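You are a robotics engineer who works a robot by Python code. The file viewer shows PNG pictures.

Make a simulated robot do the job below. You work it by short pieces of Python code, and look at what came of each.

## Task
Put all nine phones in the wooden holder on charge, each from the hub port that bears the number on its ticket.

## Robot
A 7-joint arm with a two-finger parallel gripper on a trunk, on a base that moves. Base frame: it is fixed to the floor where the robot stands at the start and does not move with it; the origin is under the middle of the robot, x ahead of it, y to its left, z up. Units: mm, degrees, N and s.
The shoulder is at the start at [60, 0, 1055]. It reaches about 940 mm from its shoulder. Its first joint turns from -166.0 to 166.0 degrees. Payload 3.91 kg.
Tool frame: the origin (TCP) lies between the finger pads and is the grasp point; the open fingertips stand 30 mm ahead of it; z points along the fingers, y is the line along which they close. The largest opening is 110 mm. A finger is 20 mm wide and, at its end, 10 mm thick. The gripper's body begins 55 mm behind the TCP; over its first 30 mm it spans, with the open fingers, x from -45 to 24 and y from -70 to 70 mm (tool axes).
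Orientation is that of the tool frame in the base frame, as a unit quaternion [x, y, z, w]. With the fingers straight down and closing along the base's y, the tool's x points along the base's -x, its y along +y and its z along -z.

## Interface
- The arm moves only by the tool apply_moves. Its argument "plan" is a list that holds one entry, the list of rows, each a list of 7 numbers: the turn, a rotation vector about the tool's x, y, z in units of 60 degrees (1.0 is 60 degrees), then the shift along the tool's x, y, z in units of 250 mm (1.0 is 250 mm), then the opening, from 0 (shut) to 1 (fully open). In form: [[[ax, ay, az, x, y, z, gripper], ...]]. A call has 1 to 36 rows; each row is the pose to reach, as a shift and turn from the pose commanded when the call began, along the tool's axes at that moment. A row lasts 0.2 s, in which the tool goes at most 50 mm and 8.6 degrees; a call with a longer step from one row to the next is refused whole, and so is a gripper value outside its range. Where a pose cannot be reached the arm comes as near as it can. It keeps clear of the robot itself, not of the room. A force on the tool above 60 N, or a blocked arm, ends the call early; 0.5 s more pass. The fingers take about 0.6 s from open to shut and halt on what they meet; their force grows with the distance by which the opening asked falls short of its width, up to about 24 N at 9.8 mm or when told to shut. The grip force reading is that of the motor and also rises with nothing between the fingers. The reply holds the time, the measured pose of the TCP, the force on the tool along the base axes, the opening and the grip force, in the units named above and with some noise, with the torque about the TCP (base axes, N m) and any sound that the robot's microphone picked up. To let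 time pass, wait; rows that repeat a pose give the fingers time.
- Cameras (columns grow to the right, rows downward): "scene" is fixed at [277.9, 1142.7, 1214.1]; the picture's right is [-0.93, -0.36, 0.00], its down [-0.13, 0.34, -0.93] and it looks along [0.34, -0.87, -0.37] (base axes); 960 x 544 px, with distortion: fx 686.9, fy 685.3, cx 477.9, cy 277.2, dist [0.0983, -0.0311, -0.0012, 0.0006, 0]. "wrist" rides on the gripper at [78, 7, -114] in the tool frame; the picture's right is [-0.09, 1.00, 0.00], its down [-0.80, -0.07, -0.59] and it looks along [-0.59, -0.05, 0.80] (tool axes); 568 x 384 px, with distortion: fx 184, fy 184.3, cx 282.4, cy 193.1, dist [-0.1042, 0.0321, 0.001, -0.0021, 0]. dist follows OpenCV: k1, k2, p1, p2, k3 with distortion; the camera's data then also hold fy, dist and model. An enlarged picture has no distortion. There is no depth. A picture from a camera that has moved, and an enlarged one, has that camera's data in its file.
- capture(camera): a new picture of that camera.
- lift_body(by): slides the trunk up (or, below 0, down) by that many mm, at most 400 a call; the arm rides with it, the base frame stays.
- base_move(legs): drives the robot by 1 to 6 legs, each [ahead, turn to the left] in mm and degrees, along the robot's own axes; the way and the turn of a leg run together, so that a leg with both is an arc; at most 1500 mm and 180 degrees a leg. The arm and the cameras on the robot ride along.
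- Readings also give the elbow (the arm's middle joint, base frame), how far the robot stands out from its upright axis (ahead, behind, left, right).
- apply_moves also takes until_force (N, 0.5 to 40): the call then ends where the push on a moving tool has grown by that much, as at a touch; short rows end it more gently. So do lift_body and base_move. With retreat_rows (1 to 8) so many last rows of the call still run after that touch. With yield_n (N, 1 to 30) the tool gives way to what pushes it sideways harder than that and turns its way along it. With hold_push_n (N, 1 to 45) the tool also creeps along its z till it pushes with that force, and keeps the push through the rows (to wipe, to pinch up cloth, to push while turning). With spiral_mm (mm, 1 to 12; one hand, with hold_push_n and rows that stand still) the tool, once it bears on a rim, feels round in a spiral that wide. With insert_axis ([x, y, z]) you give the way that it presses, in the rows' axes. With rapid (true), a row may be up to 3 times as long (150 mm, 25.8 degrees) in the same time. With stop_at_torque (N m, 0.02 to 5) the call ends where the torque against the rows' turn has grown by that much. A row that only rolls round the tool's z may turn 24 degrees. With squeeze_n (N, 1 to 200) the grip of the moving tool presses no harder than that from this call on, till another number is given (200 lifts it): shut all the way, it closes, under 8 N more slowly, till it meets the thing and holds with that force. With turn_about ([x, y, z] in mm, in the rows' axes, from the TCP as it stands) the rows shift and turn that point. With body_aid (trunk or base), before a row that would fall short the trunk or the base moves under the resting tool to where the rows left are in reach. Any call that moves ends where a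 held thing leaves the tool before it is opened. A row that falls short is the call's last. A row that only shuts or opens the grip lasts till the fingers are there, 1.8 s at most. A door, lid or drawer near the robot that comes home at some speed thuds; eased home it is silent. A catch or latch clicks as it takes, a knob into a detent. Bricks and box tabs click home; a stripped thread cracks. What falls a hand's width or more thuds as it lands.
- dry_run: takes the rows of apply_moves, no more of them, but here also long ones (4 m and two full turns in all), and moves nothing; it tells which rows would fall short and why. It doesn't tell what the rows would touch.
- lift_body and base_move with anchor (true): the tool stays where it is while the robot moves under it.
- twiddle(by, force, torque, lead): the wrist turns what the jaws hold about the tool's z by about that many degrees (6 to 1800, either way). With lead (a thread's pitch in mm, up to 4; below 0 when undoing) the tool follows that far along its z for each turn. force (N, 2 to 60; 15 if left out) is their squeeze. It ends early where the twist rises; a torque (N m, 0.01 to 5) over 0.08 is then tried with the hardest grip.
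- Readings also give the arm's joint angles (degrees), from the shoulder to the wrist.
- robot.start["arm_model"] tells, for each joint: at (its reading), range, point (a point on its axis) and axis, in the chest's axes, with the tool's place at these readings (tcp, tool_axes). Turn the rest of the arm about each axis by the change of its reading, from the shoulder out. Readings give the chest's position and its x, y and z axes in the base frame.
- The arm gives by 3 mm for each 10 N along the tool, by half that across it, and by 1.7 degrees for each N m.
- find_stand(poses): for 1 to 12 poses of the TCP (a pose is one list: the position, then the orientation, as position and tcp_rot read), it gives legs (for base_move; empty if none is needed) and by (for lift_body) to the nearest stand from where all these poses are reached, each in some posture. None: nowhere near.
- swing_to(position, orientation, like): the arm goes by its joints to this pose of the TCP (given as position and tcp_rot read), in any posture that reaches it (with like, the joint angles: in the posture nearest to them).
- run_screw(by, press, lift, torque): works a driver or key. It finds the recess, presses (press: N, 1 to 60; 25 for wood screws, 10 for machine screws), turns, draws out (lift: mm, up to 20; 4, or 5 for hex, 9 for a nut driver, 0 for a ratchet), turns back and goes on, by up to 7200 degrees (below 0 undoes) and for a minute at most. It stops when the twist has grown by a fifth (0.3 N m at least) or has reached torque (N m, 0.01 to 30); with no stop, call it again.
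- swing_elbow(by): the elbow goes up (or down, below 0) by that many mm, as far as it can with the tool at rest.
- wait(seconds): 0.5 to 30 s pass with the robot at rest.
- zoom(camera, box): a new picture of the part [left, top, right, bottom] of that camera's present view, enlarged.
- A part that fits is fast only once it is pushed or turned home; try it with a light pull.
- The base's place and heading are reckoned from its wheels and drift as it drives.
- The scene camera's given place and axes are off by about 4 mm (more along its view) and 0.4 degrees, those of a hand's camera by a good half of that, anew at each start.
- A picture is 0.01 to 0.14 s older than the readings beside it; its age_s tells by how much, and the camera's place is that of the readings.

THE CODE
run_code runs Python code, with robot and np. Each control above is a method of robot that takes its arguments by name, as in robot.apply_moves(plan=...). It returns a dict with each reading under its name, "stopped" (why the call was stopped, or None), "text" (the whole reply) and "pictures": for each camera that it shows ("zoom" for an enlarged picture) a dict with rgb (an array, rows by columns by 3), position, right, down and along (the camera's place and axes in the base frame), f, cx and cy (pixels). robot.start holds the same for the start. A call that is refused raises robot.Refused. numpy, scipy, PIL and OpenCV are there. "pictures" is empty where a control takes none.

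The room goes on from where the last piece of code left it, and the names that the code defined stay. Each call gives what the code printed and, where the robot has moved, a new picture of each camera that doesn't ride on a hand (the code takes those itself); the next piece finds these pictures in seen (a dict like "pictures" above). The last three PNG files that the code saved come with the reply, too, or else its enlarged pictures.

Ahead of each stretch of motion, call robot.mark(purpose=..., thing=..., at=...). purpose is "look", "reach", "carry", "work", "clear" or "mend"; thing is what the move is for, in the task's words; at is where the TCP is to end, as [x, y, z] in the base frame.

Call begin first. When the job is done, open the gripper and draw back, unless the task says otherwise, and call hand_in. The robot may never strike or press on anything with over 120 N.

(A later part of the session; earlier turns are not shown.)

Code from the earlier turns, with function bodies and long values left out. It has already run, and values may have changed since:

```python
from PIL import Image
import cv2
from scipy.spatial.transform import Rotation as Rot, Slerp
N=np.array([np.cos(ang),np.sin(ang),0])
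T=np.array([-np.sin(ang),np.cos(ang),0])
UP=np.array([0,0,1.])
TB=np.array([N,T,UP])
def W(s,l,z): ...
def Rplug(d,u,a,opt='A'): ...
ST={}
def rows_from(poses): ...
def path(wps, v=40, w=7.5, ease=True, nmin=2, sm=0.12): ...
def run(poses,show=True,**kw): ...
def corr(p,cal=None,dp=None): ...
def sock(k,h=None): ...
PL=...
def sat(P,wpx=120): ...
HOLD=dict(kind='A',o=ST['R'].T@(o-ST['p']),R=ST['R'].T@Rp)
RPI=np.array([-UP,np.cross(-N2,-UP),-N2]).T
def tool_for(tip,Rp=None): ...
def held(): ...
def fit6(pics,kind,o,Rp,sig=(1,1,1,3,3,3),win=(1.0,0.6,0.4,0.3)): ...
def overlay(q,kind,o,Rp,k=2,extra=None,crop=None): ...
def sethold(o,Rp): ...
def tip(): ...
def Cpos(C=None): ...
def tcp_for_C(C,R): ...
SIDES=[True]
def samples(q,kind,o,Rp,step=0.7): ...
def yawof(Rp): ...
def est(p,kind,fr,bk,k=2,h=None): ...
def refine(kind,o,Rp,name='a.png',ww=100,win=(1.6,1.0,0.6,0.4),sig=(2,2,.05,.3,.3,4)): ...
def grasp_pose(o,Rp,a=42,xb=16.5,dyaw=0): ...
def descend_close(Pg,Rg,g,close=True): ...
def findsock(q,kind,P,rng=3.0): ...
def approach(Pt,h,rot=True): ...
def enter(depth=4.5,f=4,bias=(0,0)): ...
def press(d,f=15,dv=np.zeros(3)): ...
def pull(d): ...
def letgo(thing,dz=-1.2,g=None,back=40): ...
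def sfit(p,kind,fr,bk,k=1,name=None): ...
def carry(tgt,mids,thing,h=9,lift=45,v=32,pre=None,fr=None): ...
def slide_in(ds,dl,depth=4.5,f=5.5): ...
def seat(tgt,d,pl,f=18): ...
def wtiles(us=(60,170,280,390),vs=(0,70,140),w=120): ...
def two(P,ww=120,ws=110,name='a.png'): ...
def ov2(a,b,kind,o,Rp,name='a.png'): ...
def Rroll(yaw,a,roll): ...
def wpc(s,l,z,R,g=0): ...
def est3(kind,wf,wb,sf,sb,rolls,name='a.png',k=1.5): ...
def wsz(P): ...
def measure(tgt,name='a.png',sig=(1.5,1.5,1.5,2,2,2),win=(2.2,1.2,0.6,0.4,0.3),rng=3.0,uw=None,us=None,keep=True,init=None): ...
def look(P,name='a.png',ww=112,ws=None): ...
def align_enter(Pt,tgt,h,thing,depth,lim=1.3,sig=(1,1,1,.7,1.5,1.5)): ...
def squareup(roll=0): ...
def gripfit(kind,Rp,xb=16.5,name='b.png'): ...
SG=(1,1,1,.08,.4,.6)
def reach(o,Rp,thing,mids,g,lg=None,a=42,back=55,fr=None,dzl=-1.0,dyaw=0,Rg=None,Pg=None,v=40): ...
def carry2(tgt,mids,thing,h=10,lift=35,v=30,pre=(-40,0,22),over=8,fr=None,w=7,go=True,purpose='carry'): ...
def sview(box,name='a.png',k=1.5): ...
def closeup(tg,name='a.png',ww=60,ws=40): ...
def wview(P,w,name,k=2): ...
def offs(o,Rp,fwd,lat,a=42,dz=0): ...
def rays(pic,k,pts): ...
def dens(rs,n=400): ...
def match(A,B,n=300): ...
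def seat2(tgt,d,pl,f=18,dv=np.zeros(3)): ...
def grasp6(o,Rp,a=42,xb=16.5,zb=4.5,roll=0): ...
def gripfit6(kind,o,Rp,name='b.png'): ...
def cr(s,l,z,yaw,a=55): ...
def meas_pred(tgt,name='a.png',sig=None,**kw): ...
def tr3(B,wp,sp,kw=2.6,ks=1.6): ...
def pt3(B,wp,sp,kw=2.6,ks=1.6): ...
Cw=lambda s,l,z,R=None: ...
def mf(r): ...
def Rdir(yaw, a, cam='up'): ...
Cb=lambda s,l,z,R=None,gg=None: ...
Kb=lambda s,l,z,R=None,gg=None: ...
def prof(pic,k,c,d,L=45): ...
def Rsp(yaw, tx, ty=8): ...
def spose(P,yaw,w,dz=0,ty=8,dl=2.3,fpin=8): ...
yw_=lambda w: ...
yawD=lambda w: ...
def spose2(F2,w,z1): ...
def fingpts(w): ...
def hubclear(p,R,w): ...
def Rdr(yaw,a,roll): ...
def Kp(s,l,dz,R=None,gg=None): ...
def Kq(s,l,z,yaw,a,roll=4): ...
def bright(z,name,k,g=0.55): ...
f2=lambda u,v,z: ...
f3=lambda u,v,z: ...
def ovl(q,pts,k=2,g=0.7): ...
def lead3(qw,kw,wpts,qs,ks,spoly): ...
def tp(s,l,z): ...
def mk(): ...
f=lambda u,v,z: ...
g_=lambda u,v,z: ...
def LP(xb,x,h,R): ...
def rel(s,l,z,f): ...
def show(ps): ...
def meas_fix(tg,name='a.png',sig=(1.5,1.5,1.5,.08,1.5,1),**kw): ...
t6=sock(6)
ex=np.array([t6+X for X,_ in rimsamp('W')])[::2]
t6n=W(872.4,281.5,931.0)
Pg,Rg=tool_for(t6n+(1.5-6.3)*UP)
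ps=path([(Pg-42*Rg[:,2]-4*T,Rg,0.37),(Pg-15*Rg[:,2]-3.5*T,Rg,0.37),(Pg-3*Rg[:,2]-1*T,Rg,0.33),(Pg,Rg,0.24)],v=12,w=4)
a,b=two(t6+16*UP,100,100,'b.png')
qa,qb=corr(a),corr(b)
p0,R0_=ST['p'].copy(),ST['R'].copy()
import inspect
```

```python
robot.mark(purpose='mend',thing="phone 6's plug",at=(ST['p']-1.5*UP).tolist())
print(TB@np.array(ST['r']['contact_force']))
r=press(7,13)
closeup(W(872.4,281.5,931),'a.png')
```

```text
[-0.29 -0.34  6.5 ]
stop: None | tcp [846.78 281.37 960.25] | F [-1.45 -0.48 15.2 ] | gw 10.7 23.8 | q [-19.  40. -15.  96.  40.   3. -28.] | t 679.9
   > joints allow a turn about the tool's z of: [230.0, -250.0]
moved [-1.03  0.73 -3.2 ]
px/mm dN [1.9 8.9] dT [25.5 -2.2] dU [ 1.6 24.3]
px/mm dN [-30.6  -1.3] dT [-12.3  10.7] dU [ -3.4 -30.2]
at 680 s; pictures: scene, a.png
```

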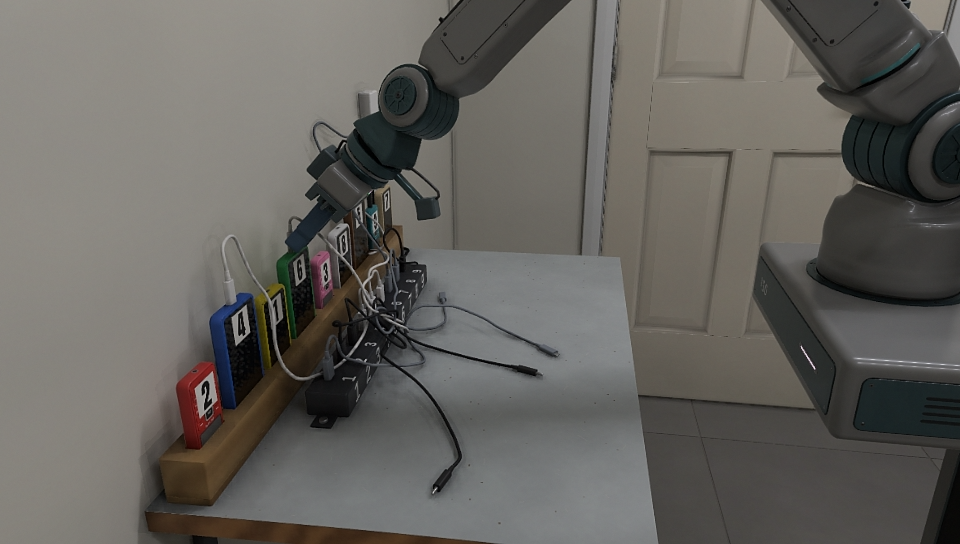

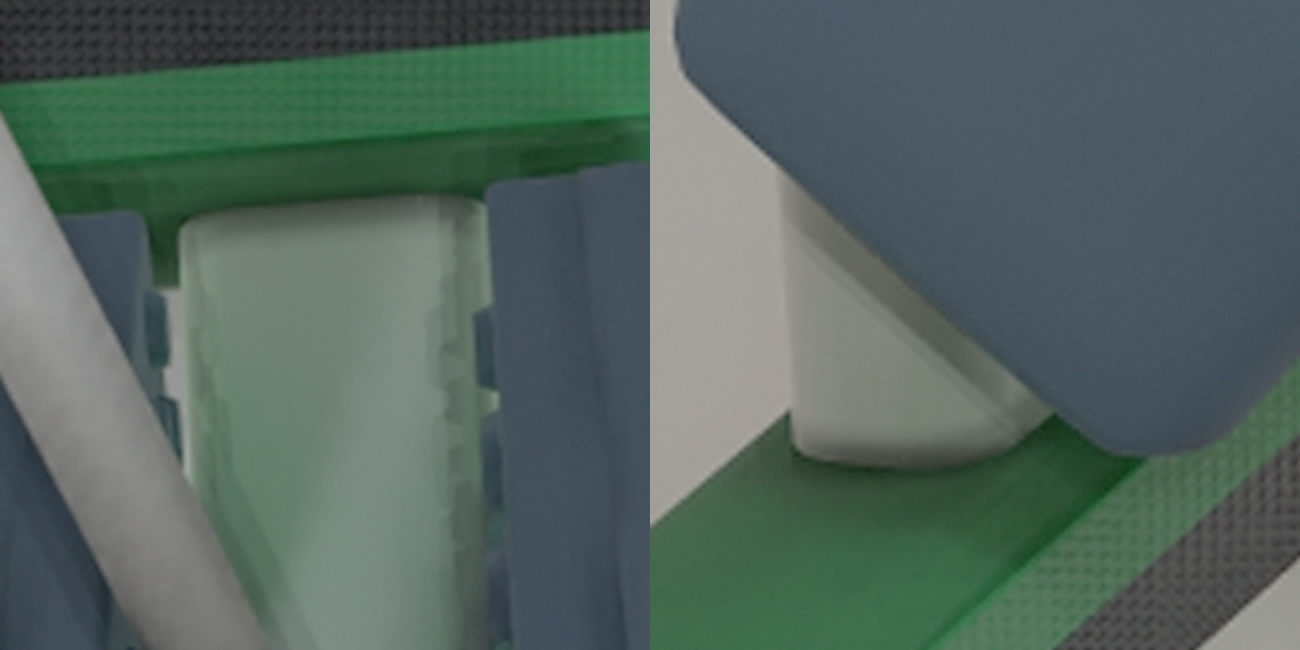

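```python
r=pull(9.3)
closeup(W(872.4,281.5,931),'a.png')
```

```text
stop: None | tcp [847.95 280.01 961.49] | F [-0.42 -0.93  0.7 ] | gw 10.7 23.8 | q [-20.  40. -17.  95.  40.   5. -27.] | t 681.4
   > mean force: [0.06, -0.23, 0.42]
   > joints allow a turn about the tool's z of: [230.0, -250.0]
moved [ 1.17 -1.35  1.23]
px/mm dN [1.7 9.5] dT [25.5 -2.1] dU [ 1.5 24.1]
px/mm dN [-30.6  -1.3] dT [-12.3  10.7] dU [ -3.4 -30.2]
at 681 s; pictures: scene, a.png
```

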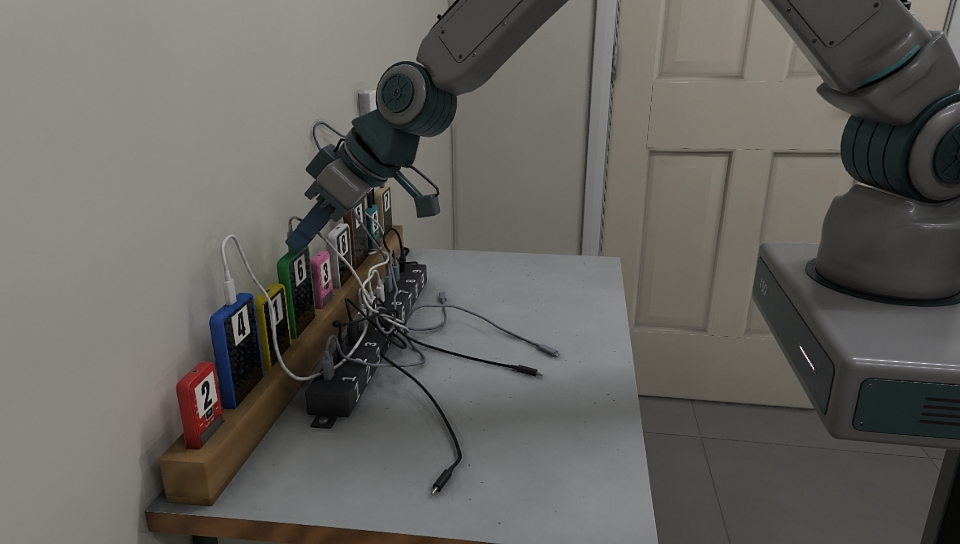

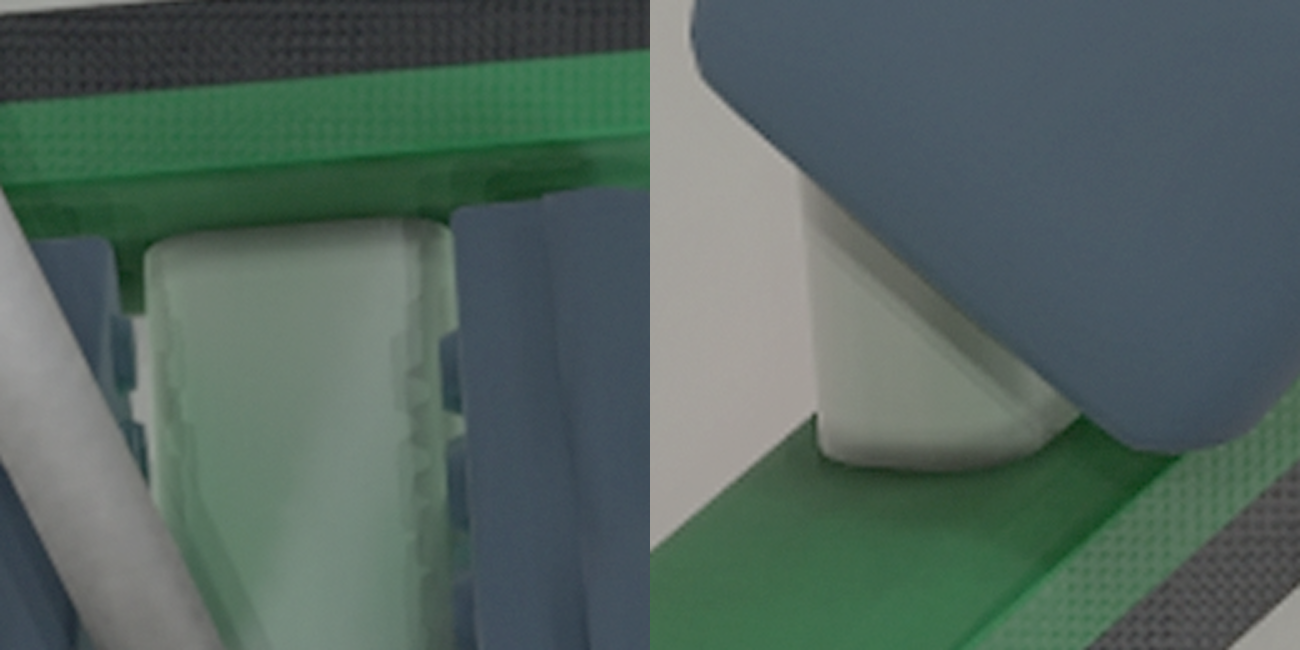

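```python
r=pull(2.2)
closeup(W(872.4,281.5,931),'a.png')
```

```text
stop: None | tcp [847.8  279.58 963.68] | F [ 0.1  -0.43  0.5 ] | gw 10.6 24.0 | q [-21.  40. -18.  95.  40.   5. -27.] | t 683.2
   > mean force: [-0.04, -0.17, 0.08]
   > joints allow a turn about the tool's z of: [230.0, -250.0]
moved [-0.15 -0.44  2.19]
px/mm dN [1.6 9.8] dT [25.3 -2.1] dU [ 1.5 23.9]
px/mm dN [-30.6  -1.3] dT [-12.3  10.7] dU [ -3.4 -30.2]
at 683 s; pictures: scene, a.png
```

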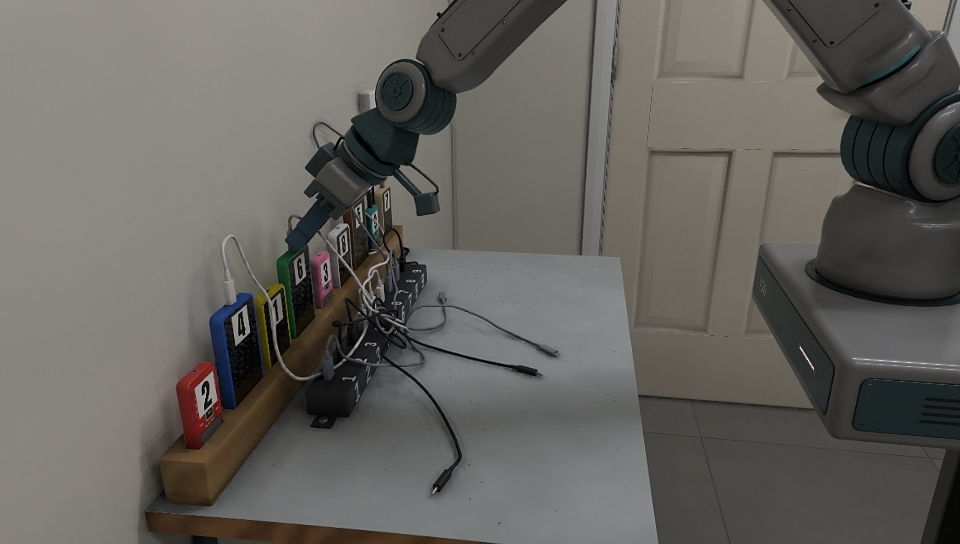

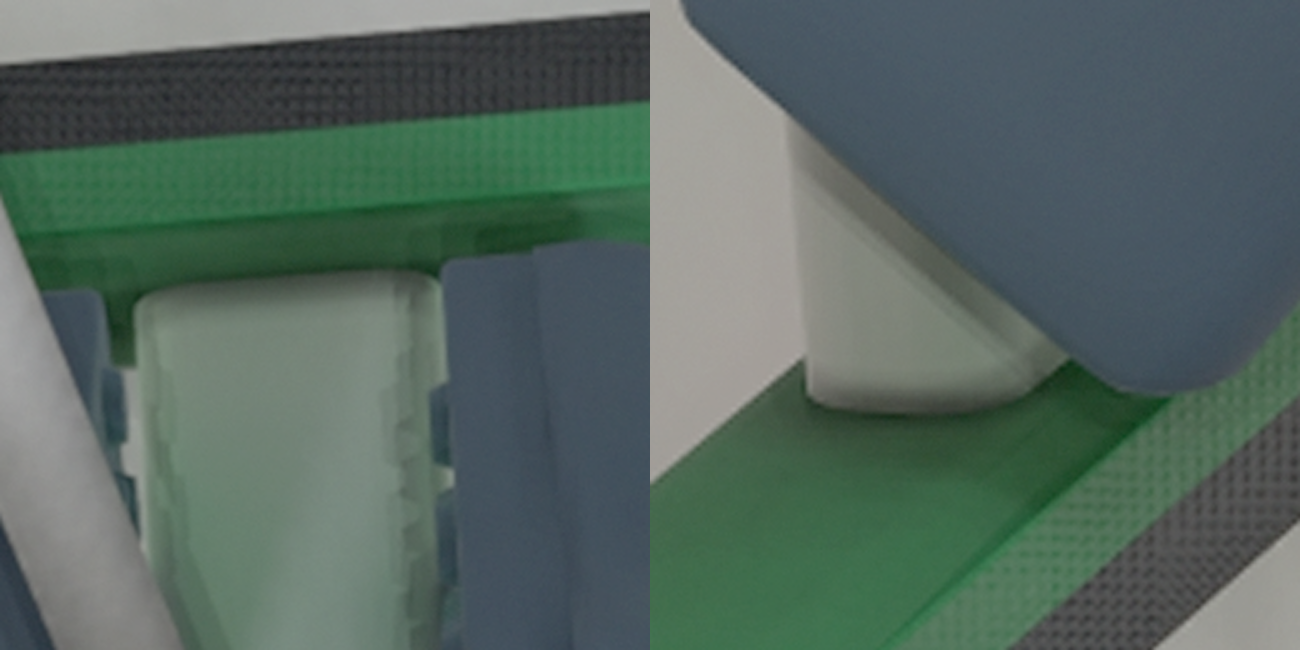

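```python
print(PL); print(SG)
z=sview([300,250,580,420],'a.png',2)
```

```text
{'A': {'L': 25, 'Wd': 16, 'Th': 8, 'ml': 8.7, 'mw': 12, 'mt': 4.5, 'r': 1.8}, 'G': {'L': 25, 'Wd': 11, 'Th': 6.4, 'ml': 5.2, 'mw': 6.9, 'mt': 1.9, 'r': 1.8}, 'W': {'L': 25, 'Wd': 12.0, 'Th': 6.5, 'ml': 6.3, 'mw': 8.2, 'mt': 2.4, 'r': 1.8}, 'B': {'L': 25, 'Wd': 7.9, 'Th': 7.9, 'ml': 8.9, 'mw': 3.45, 'mt': 3.45, 'r': 1.8}}
(1, 1, 1, 0.08, 0.4, 0.6)
at 683 s; pictures: a.png
```

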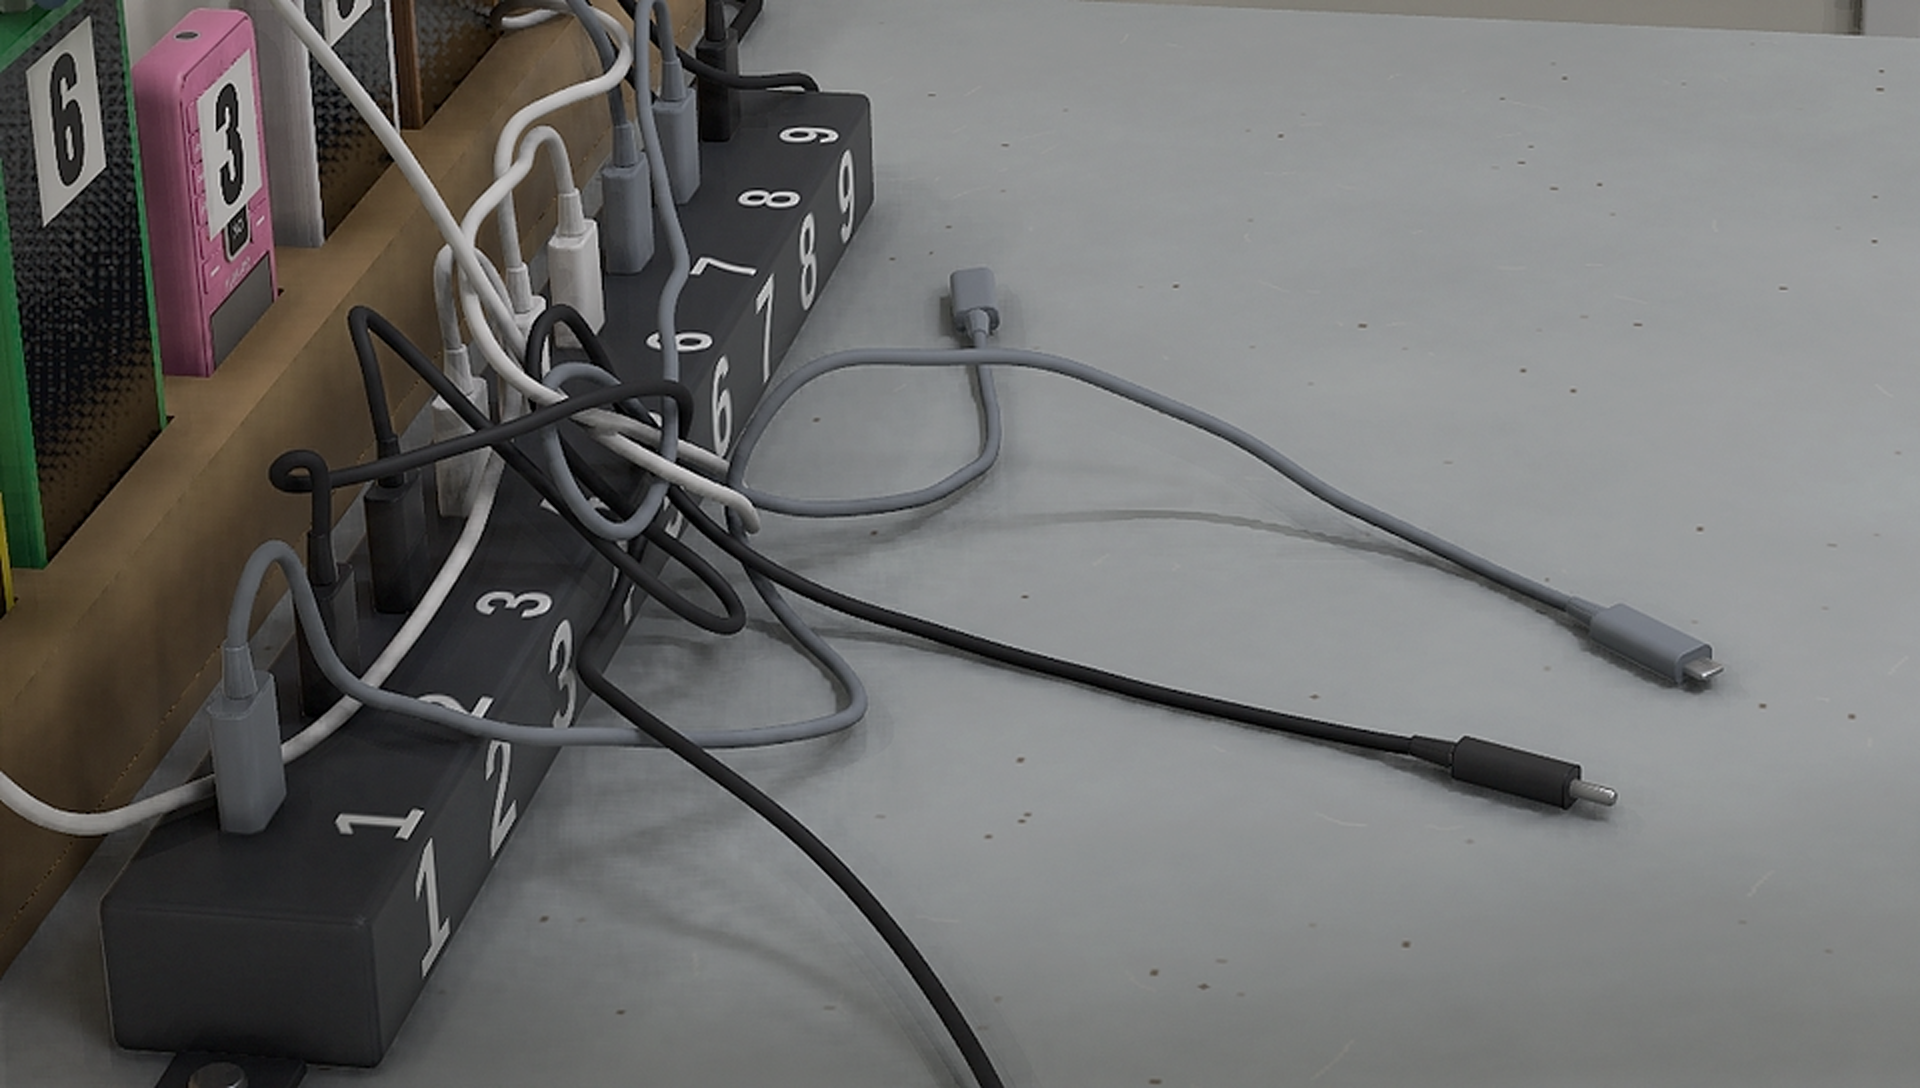

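```python
o,Rp=sfit(z,'B',(1615,795),(1455,755),k=2,name=None)
zz=sat(o,60); SIDES[0]=True
o,Rp,x6,n=fit6([corr(zz)],'B',o,Rp,(2,2,.05,.3,.3,4),(1.2,.7,.4)); print(TB@o,yawof(Rp),x6,n)
Image.fromarray(overlay(corr(zz),'B',o,Rp,1)).save('a.png')
oB1,RB1=o,Rp
Pg,Rg=grasp_pose(o,Rp,42); print(TB@Pg,TB@Rg[:,2], 'wrist',TB@(Pg-205*Rg[:,2]),'cam',TB@(Pg+Rg@np.array([78,7,-114])))
print('now z',TB@ST['R'][:,2],'x',TB@ST['R'][:,0], ST['q'])
print(np.degrees(Rot.from_matrix(ST['R'].T@Rg).as_rotvec()))
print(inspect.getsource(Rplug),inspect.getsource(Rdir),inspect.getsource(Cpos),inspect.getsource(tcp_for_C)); print(RPI, TB@RPI)
```

```text
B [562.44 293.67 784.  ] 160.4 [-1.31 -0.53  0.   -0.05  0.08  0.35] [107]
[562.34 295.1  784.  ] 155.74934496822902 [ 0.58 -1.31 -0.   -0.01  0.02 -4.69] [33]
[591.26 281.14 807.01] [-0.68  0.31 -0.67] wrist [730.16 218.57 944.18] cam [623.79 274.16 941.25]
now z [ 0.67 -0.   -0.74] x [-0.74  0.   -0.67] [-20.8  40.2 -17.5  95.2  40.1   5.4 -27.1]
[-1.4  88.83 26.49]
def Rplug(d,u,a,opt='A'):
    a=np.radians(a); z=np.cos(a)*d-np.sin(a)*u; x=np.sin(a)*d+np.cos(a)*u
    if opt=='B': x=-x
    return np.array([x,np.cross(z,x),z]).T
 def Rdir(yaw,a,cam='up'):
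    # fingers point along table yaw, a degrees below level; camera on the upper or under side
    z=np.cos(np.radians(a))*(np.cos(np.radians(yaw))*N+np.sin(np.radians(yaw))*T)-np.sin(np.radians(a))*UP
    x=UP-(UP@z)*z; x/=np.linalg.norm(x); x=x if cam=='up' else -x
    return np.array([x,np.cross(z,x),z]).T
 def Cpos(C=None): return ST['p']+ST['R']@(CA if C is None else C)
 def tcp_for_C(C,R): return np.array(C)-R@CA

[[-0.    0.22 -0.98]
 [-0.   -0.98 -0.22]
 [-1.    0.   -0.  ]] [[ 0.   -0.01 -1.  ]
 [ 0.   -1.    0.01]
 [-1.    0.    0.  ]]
at 683 s; pictures: a.png
```

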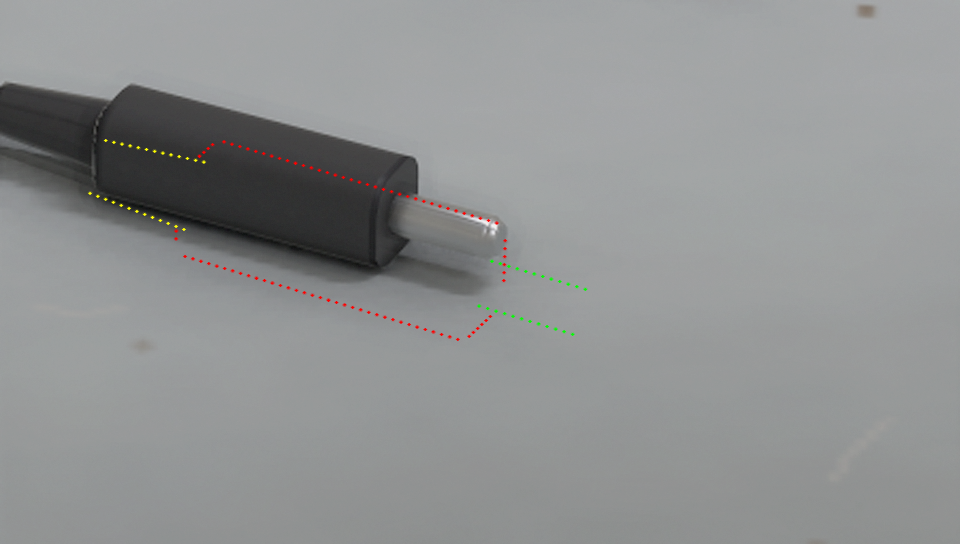

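```python
o,Rp=sfit(zz,'B',(397,165),(118,96),k=1,name='a.png')
oB1,RB1=o,Rp
Pg,Rg=grasp_pose(o,Rp,42); print(TB@Pg,TB@Rg[:,2], 'wrist',TB@(Pg-205*Rg[:,2]),'cam',TB@(Pg+Rg@np.array([78,7,-114])))
print(np.degrees(Rot.from_matrix(ST['R'].T@Rg).as_rotvec()))
```

```text
B [569.78 285.59 784.  ] 155.7 [ 0.25 -1.07 -0.   -0.06 -1.26 -4.46] [134]
[598.69 271.62 807.01] [-0.68  0.31 -0.67] wrist [737.57 208.99 944.18] cam [631.22 264.63 941.25]
[-1.4  88.83 26.51]
at 683 s; pictures: a.png
```

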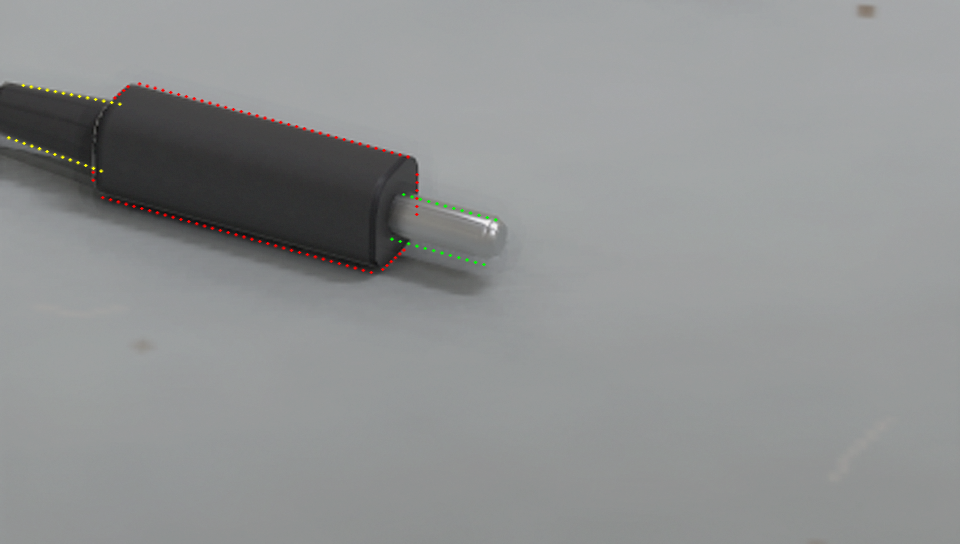

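```python
def reach2(Pg,Rg,thing,mids,g,lg,g0,back=60,dzl=-2.4,fr=None,v=40,hov=22,go=True):
    p0,R0_=ST['p'].copy(),ST['R'].copy(); sl=Slerp([0,1],Rot.from_matrix([R0_,Rg]))
    fr=fr or [(i+1)/(len(mids)+1) for i in range(len(mids))]
    pb=p0-back*R0_[:,2]+6*UP
    def mk(): return path([(pb,R0_,g0)]+[(m,sl(f).as_matrix(),g) for m,f in zip(mids,fr)]+[(Pg+55*UP,Rg,g),(Pg+hov*UP,Rg,g)],v=v)
    ps=mk(); d=robot.dry_run(plan=[rows_from(ps[:36])])['text']; print(len(ps),d)
    if not go:
        for p,R,g_ in ps: print('tips',np.round(TB@(p+30*R[:,2])),'wrist',np.round(TB@(p-205*R[:,2])),'blk',np.round(TB@(p+R@np.array([-45,0,-55]))),'cam',np.round(TB@(p+R@np.array([78,7,-114]))))
        return
    if not d.startswith('every'): return None
    letgo(lg,dz=dzl,g=g0,back=back); ps=mk()
    robot.mark(purpose='reach',thing=thing,at=Pg.tolist())
    return run(ps)
reach2(Pg,Rg,"barrel plug of the lead from port 3",[W(720,275,975),W(630,272,905)],.19,"phone 6's plug",.26,fr=[.35,.8],go=False)
```

```text
17 every row is in reach
tips [858. 279. 953.] wrist [ 700.  281. 1127.] blk [ 835.  280. 1047.] cam [ 704.  288. 1008.]
tips [838. 280. 974.] wrist [ 683.  281. 1150.] blk [ 816.  280. 1067.] cam [ 685.  288. 1030.]
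tips [815. 279. 982.] wrist [ 671.  280. 1168.] blk [ 799.  278. 1077.] cam [ 666.  289. 1048.]
tips [793. 278. 975.] wrist [ 670.  277. 1175.] blk [ 787.  275. 1071.] cam [ 652.  289. 1057.]
tips [771. 278. 965.] wrist [ 672.  274. 1178.] blk [ 776.  272. 1061.] cam [ 640.  290. 1064.]
tips [748. 277. 955.] wrist [ 676.  270. 1178.] blk [ 764.  269. 1049.] cam [ 631.  289. 1069.]
tips [726. 277. 944.] wrist [ 681.  265. 1175.] blk [ 754.  265. 1036.] cam [ 624.  289. 1072.]
tips [706. 277. 933.] wrist [ 688.  260. 1167.] blk [ 744.  262. 1020.] cam [ 620.  288. 1072.]
tips [687. 277. 921.] wrist [ 697.  254. 1154.] blk [ 735.  259. 1003.] cam [ 619.  286. 1069.]
tips [669. 277. 909.] wrist [ 705.  248. 1139.] blk [725. 256. 984.] cam [ 618.  284. 1065.]
tips [650. 278. 898.] wrist [ 713.  241. 1121.] blk [714. 253. 965.] cam [ 618.  281. 1059.]
tips [631. 278. 887.] wrist [ 719.  234. 1100.] blk [702. 250. 946.] cam [ 619.  278. 1051.]
tips [614. 279. 875.] wrist [ 726.  226. 1075.] blk [691. 248. 924.] cam [ 622.  274. 1039.]
tips [598. 280. 862.] wrist [ 732.  219. 1045.] blk [680. 245. 900.] cam [ 626.  271. 1023.]
tips [586. 280. 844.] wrist [ 736.  213. 1012.] blk [670. 243. 873.] cam [ 629.  267. 1002.]
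tips [578. 281. 824.] wrist [738. 209. 981.] blk [663. 242. 848.] cam [631. 265. 979.]
tips [578. 281. 809.] wrist [738. 209. 966.] blk [663. 242. 832.] cam [631. 265. 963.]
at 683 s; pictures: scene
```

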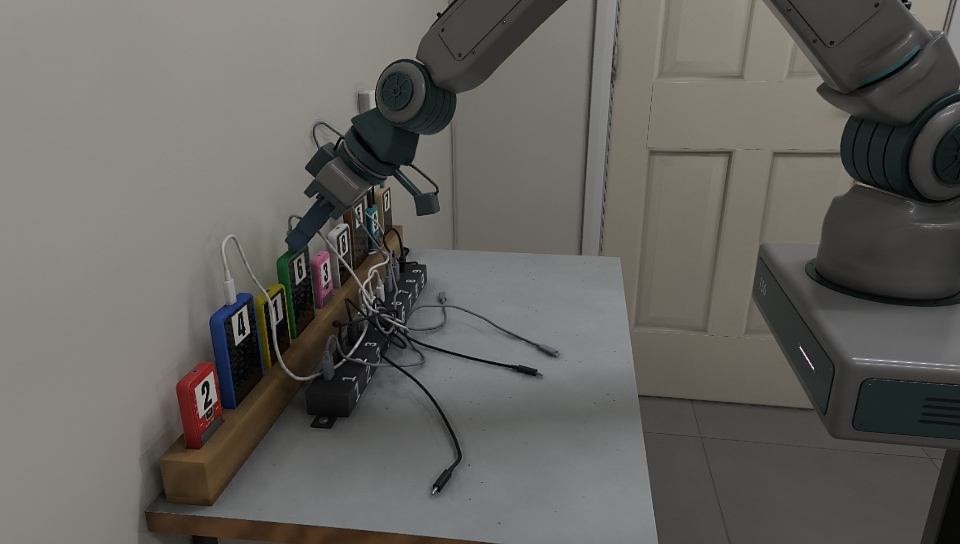

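```python
z=sat(W(835,275,965),170)
pts=[(W(858,279,953),(255,0,0)),(W(838,280,974),(255,0,0)),(W(815,279,982),(255,0,0)),(W(793,278,975),(255,0,0)),(W(771,278,965),(255,0,0))]
Image.fromarray(ovl(corr(z),pts,1)).save('a.png')
Image.fromarray(cv2.resize(ST['w']['rgb'],None,fx=2,fy=2)).save('b.png')
```

```text
at 683 s; pictures: a.png, b.png
```

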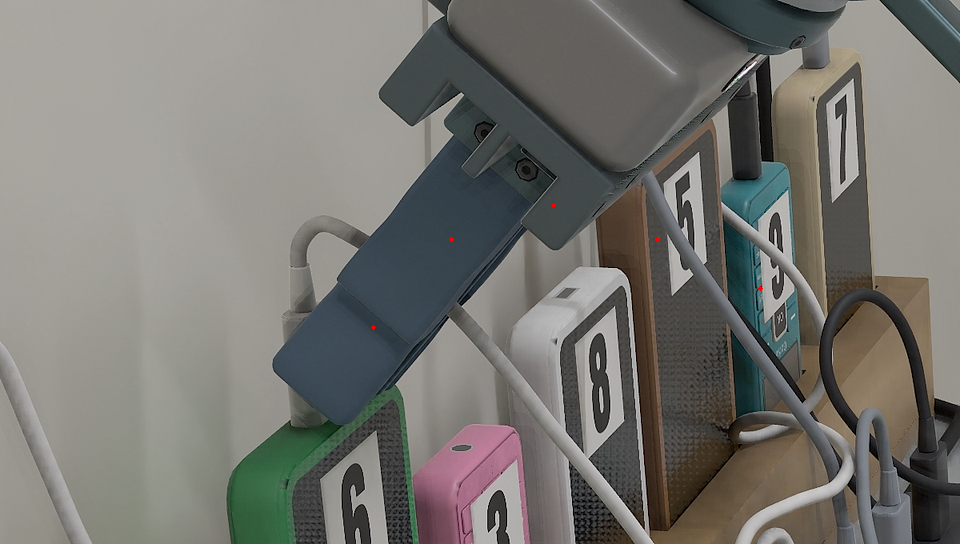

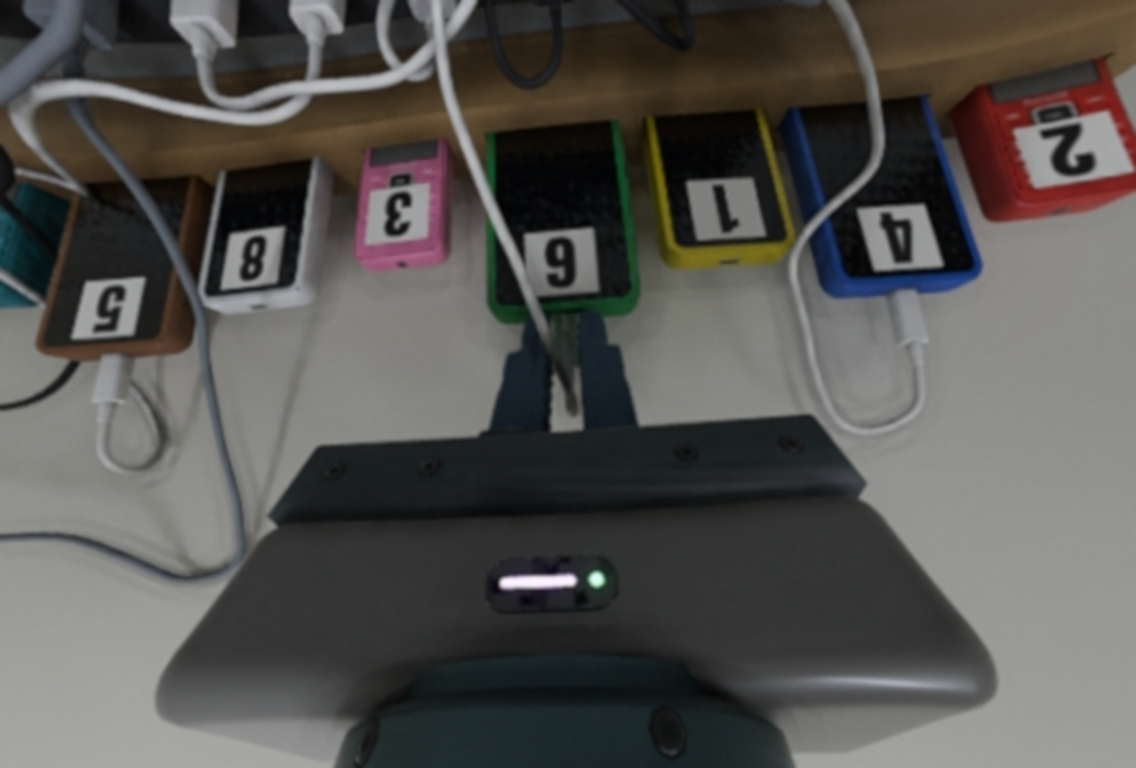

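```python
r=reach2(Pg,Rg,"barrel plug of the lead from port 3",[W(720,275,975),W(630,272,905)],.19,"phone 6's plug",.24,fr=[.35,.8],back=65,dzl=-2.6)
o,Rp=refine('B',oB1,RB1,'a.png',win=(2.5,1.6,1,.6,.4),sig=(2,2,.02,.2,.05,4))
z=sat(W(872,281,945),90); bright(z,'b.png',1,0.8)
```

```text
17 every row is in reach
stop: None | tcp [601.32 273.26 828.92] | F [ 0.43  0.1  -0.8 ] | gw 21.7 0.0 | q [-20.  62. -29.  88.  38.  89.  -3.] | t 687.9
   > joints allow a turn about the tool's z of: [190.0, -250.0]
plug [571.4  285.15 783.96] 158.4 corr [-1.66 -0.27 -0.    3.17 -0.    2.7 ] [131]
at 688 s; pictures: scene, a.png, b.png
```

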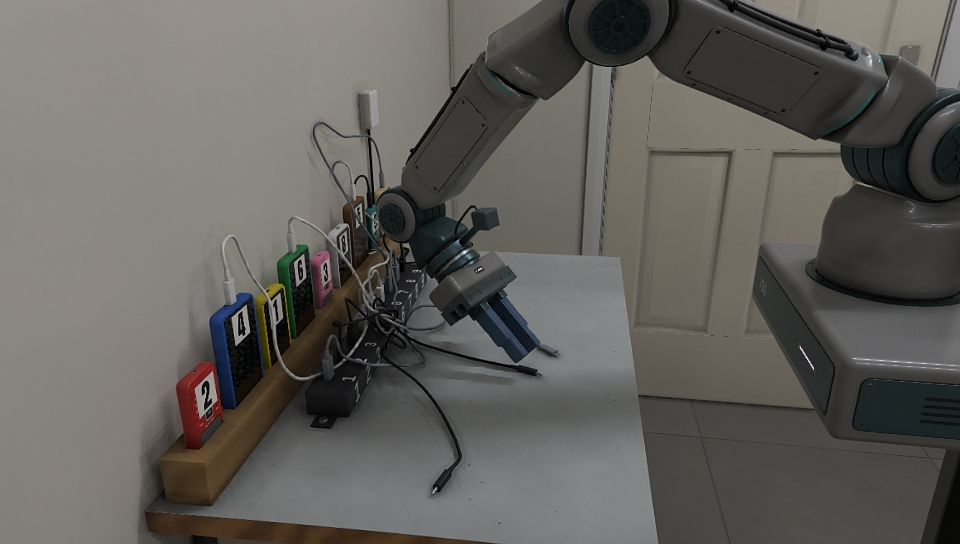

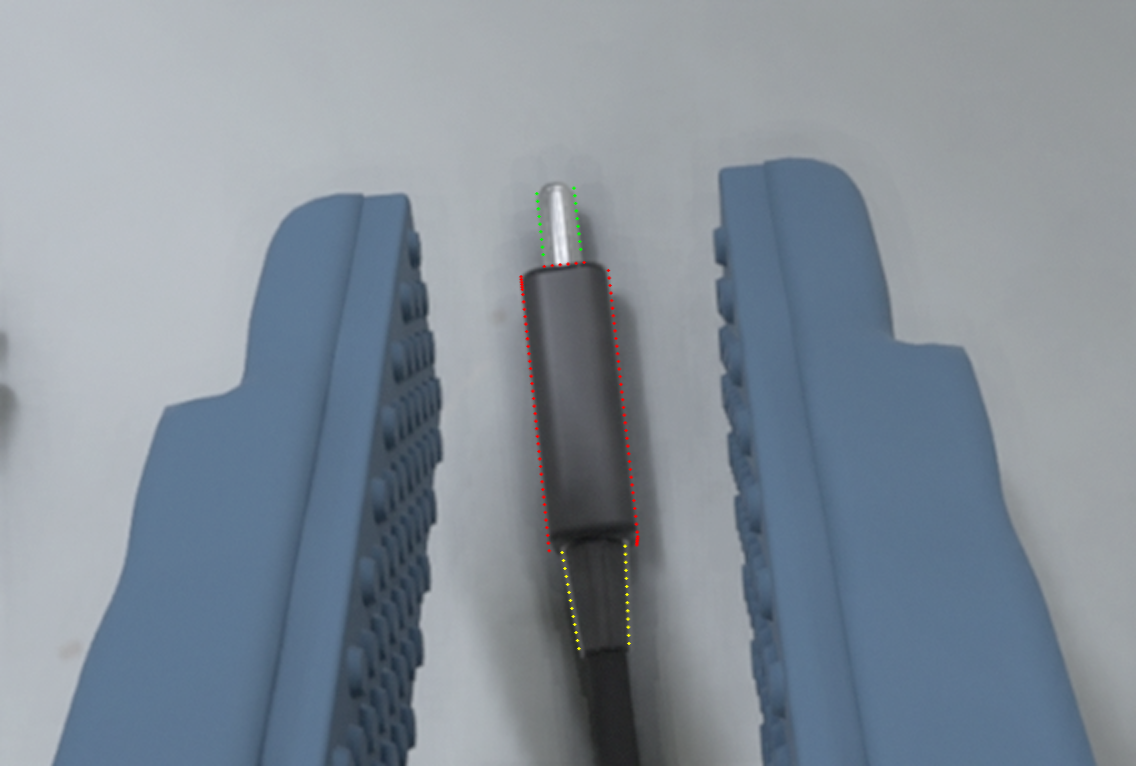

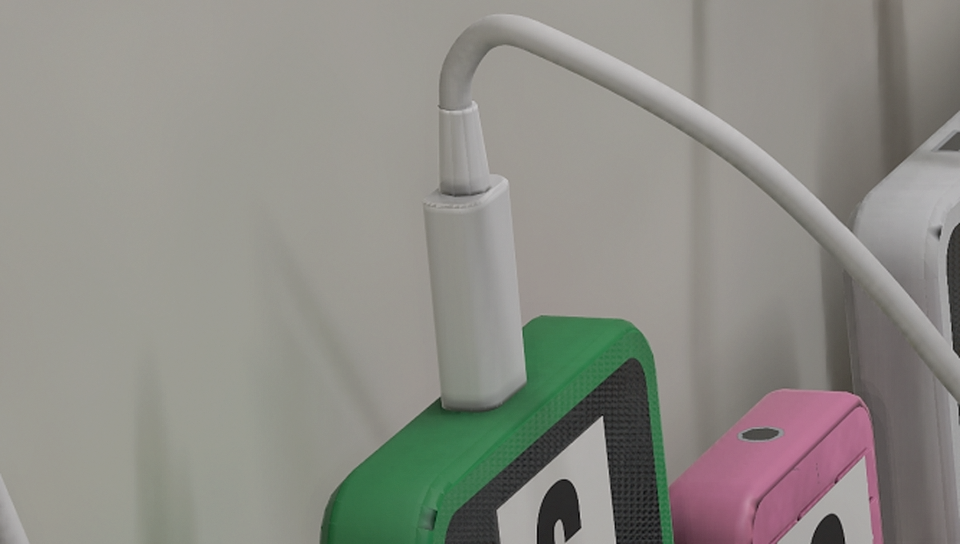

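```python
Pg,Rg=grasp_pose(o,Rp,42)
ok=descend_close(Pg,Rg,.19); print(ok)
if ok: gripfit('B',Rp)
```

```text
stop: stopped in row 8: the force on the tool changed by as much as was asked; the commanded pose now lies on the row's line, as far along as the tool got | tcp [599.19 271.47 808.47] | F [-1.39  0.22  0.3 ] | gw 21.7 0.0 | q [-20.  64. -28.  87.  37.  87.  -4.] | t 690.3
   > joints allow a turn about the tool's z of: [190.0, -250.0]
   > stopped in row 8: the force on the tool changed by as much as was asked; the commanded pose now lies on the row's line, as far along as the tool got
C [585.01 278.06 780.97]
stop: None | tcp [599.3  271.59 808.4 ] | F [-0.36 -0.22  4.1 ] | gw 7.2 24.0 | q [-20.  64. -28.  87.  37.  88.  -4.] | t 691.6
   > mean force: [-0.24, 0.35, 0.72]
   > joints allow a turn about the tool's z of: [190.0, -250.0]
True
grip corr [-0.36  0.44 -0.    0.    0.   -0.16] [42]
[ 4.1   0.43 39.04]
at 692 s; pictures: scene, b.png
```

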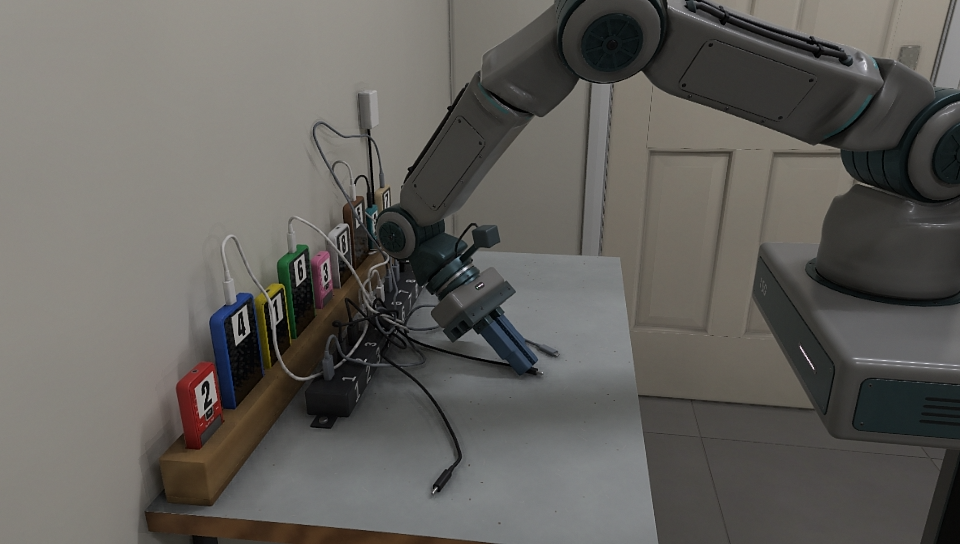

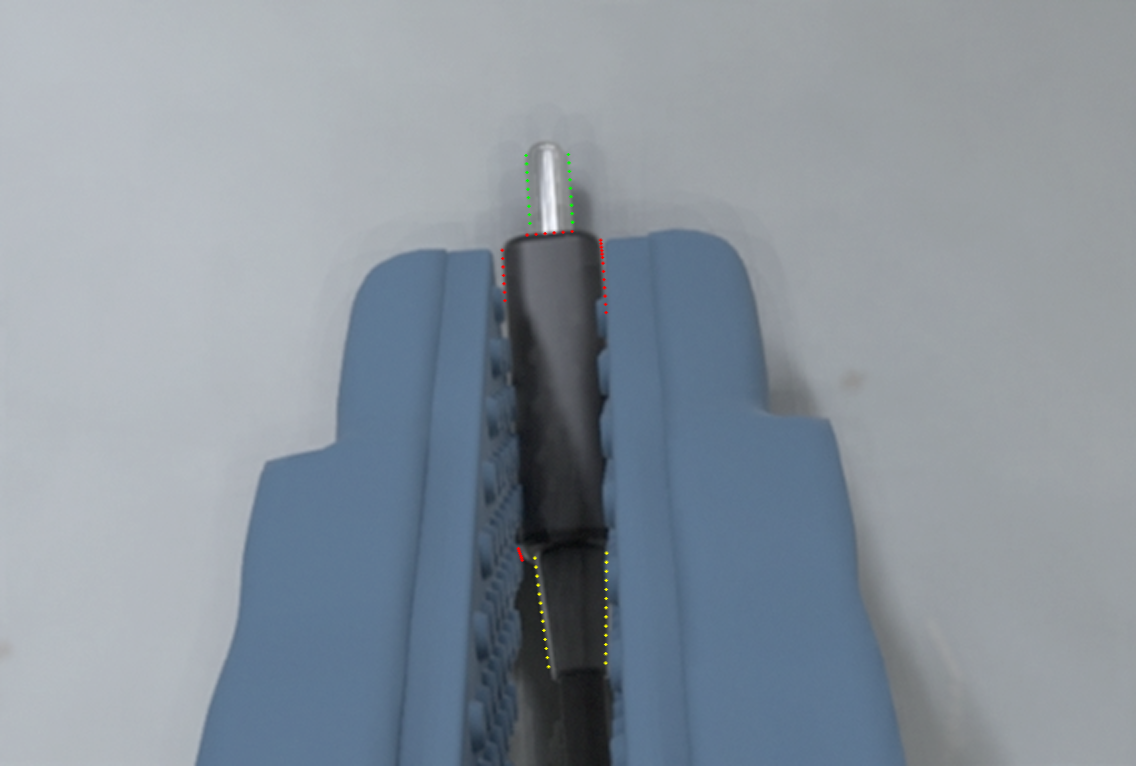

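```python
t3=sock(3); print(TB@t3)
ps=carry2(t3,[W(690,250,895),W(785,212,945)],"phone 3's barrel plug",h=10,lift=(15,-6,35),pre=(-25,0,16),fr=[.4,.8],go=False)
E=W(755,240,815)
for p,R,g in ps:
    r_=p+R@(HOLD['o']-35*HOLD['R'][:,0]); print(np.round(TB@r_),round(np.linalg.norm(r_-E)))
z=sview([300,250,480,400],'a.png',1.5)
```

```text
[871.15 202.88 896.99]
18 every row is in reach
tcp [604. 270. 819.] tip [566. 285. 796.] z [-0.69  0.28 -0.67] dir [-0.93  0.37 -0.  ] cam [637. 264. 953.]
tcp [615. 266. 838.] tip [578. 281. 813.] z [-0.67  0.27 -0.69] dir [-0.93  0.37 -0.03] cam [643. 262. 973.]
tcp [628. 263. 853.] tip [593. 277. 825.] z [-0.62  0.25 -0.75] dir [-0.93  0.35 -0.11] cam [646. 261. 990.]
tcp [643. 260. 863.] tip [611. 273. 831.] z [-0.53  0.22 -0.82] dir [-0.92  0.33 -0.23] cam [ 644.  261. 1001.]
tcp [657. 257. 872.] tip [629. 268. 837.] z [-0.43  0.18 -0.88] dir [-0.89  0.3  -0.34] cam [ 642.  261. 1010.]
tcp [671. 254. 882.] tip [647. 264. 843.] z [-0.33  0.15 -0.93] dir [-0.85  0.27 -0.45] cam [ 640.  261. 1017.]
tcp [686. 250. 892.] tip [667. 259. 850.] z [-0.22  0.13 -0.97] dir [-0.8   0.24 -0.56] cam [ 639.  259. 1022.]
tcp [703. 245. 902.] tip [688. 252. 858.] z [-0.11  0.1  -0.99] dir [-0.73  0.21 -0.65] cam [ 641.  256. 1025.]
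tcp [721. 238. 911.] tip [711. 243. 866.] z [ 0.01  0.08 -1.  ] dir [-0.65  0.18 -0.74] cam [ 644.  250. 1026.]
tcp [739. 231. 921.] tip [734. 235. 874.] z [ 0.12  0.05 -0.99] dir [-0.56  0.15 -0.81] cam [ 649.  243. 1025.]
tcp [757. 223. 930.] tip [758. 227. 884.] z [ 0.24  0.04 -0.97] dir [-0.47  0.12 -0.88] cam [ 655.  236. 1023.]
tcp [775. 216. 939.] tip [781. 219. 893.] z [ 0.35  0.02 -0.94] dir [-0.36  0.09 -0.93] cam [ 663.  229. 1020.]
tcp [791. 211. 948.] tip [803. 212. 903.] z [ 0.46  0.01 -0.89] dir [-0.25  0.06 -0.97] cam [ 670.  223. 1014.]
tcp [806. 207. 955.] tip [823. 208. 912.] z [ 0.56 -0.   -0.83] dir [-0.14  0.03 -0.99] cam [ 678.  217. 1007.]
tcp [823. 204. 959.] tip [844. 204. 917.] z [ 0.63 -0.01 -0.77] dir [-0.05  0.01 -1.  ] cam [690. 213. 998.]
tcp [840. 203. 956.] tip [863. 203. 915.] z [ 0.67 -0.01 -0.74] dir [-0.  0. -1.] cam [706. 211. 988.]
tcp [845. 203. 950.] tip [868. 203. 910.] z [ 0.67 -0.01 -0.74] dir [ 0. -0. -1.] cam [711. 211. 983.]
tcp [848. 203. 948.] tip [871. 203. 907.] z [ 0.67 -0.01 -0.74] dir [-0.  0. -1.] cam [714. 211. 980.]
[607. 269. 796.] 152
[618. 265. 815.] 139
[634. 261. 830.] 124
[651. 258. 841.] 109
[668. 255. 852.] 96
[685. 252. 863.] 86
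[702. 248. 875.] 80
[720. 243. 886.] 79
[740. 236. 898.] 85
[759. 229. 910.] 96
[778. 222. 922.] 111
[797. 215. 934.] 129
[814. 210. 945.] 146
[829. 206. 955.] 162
[846. 204. 961.] 176
[863. 203. 959.] 184
[868. 203. 954.] 183
[871. 203. 951.] 183
at 692 s; pictures: scene, a.png
```

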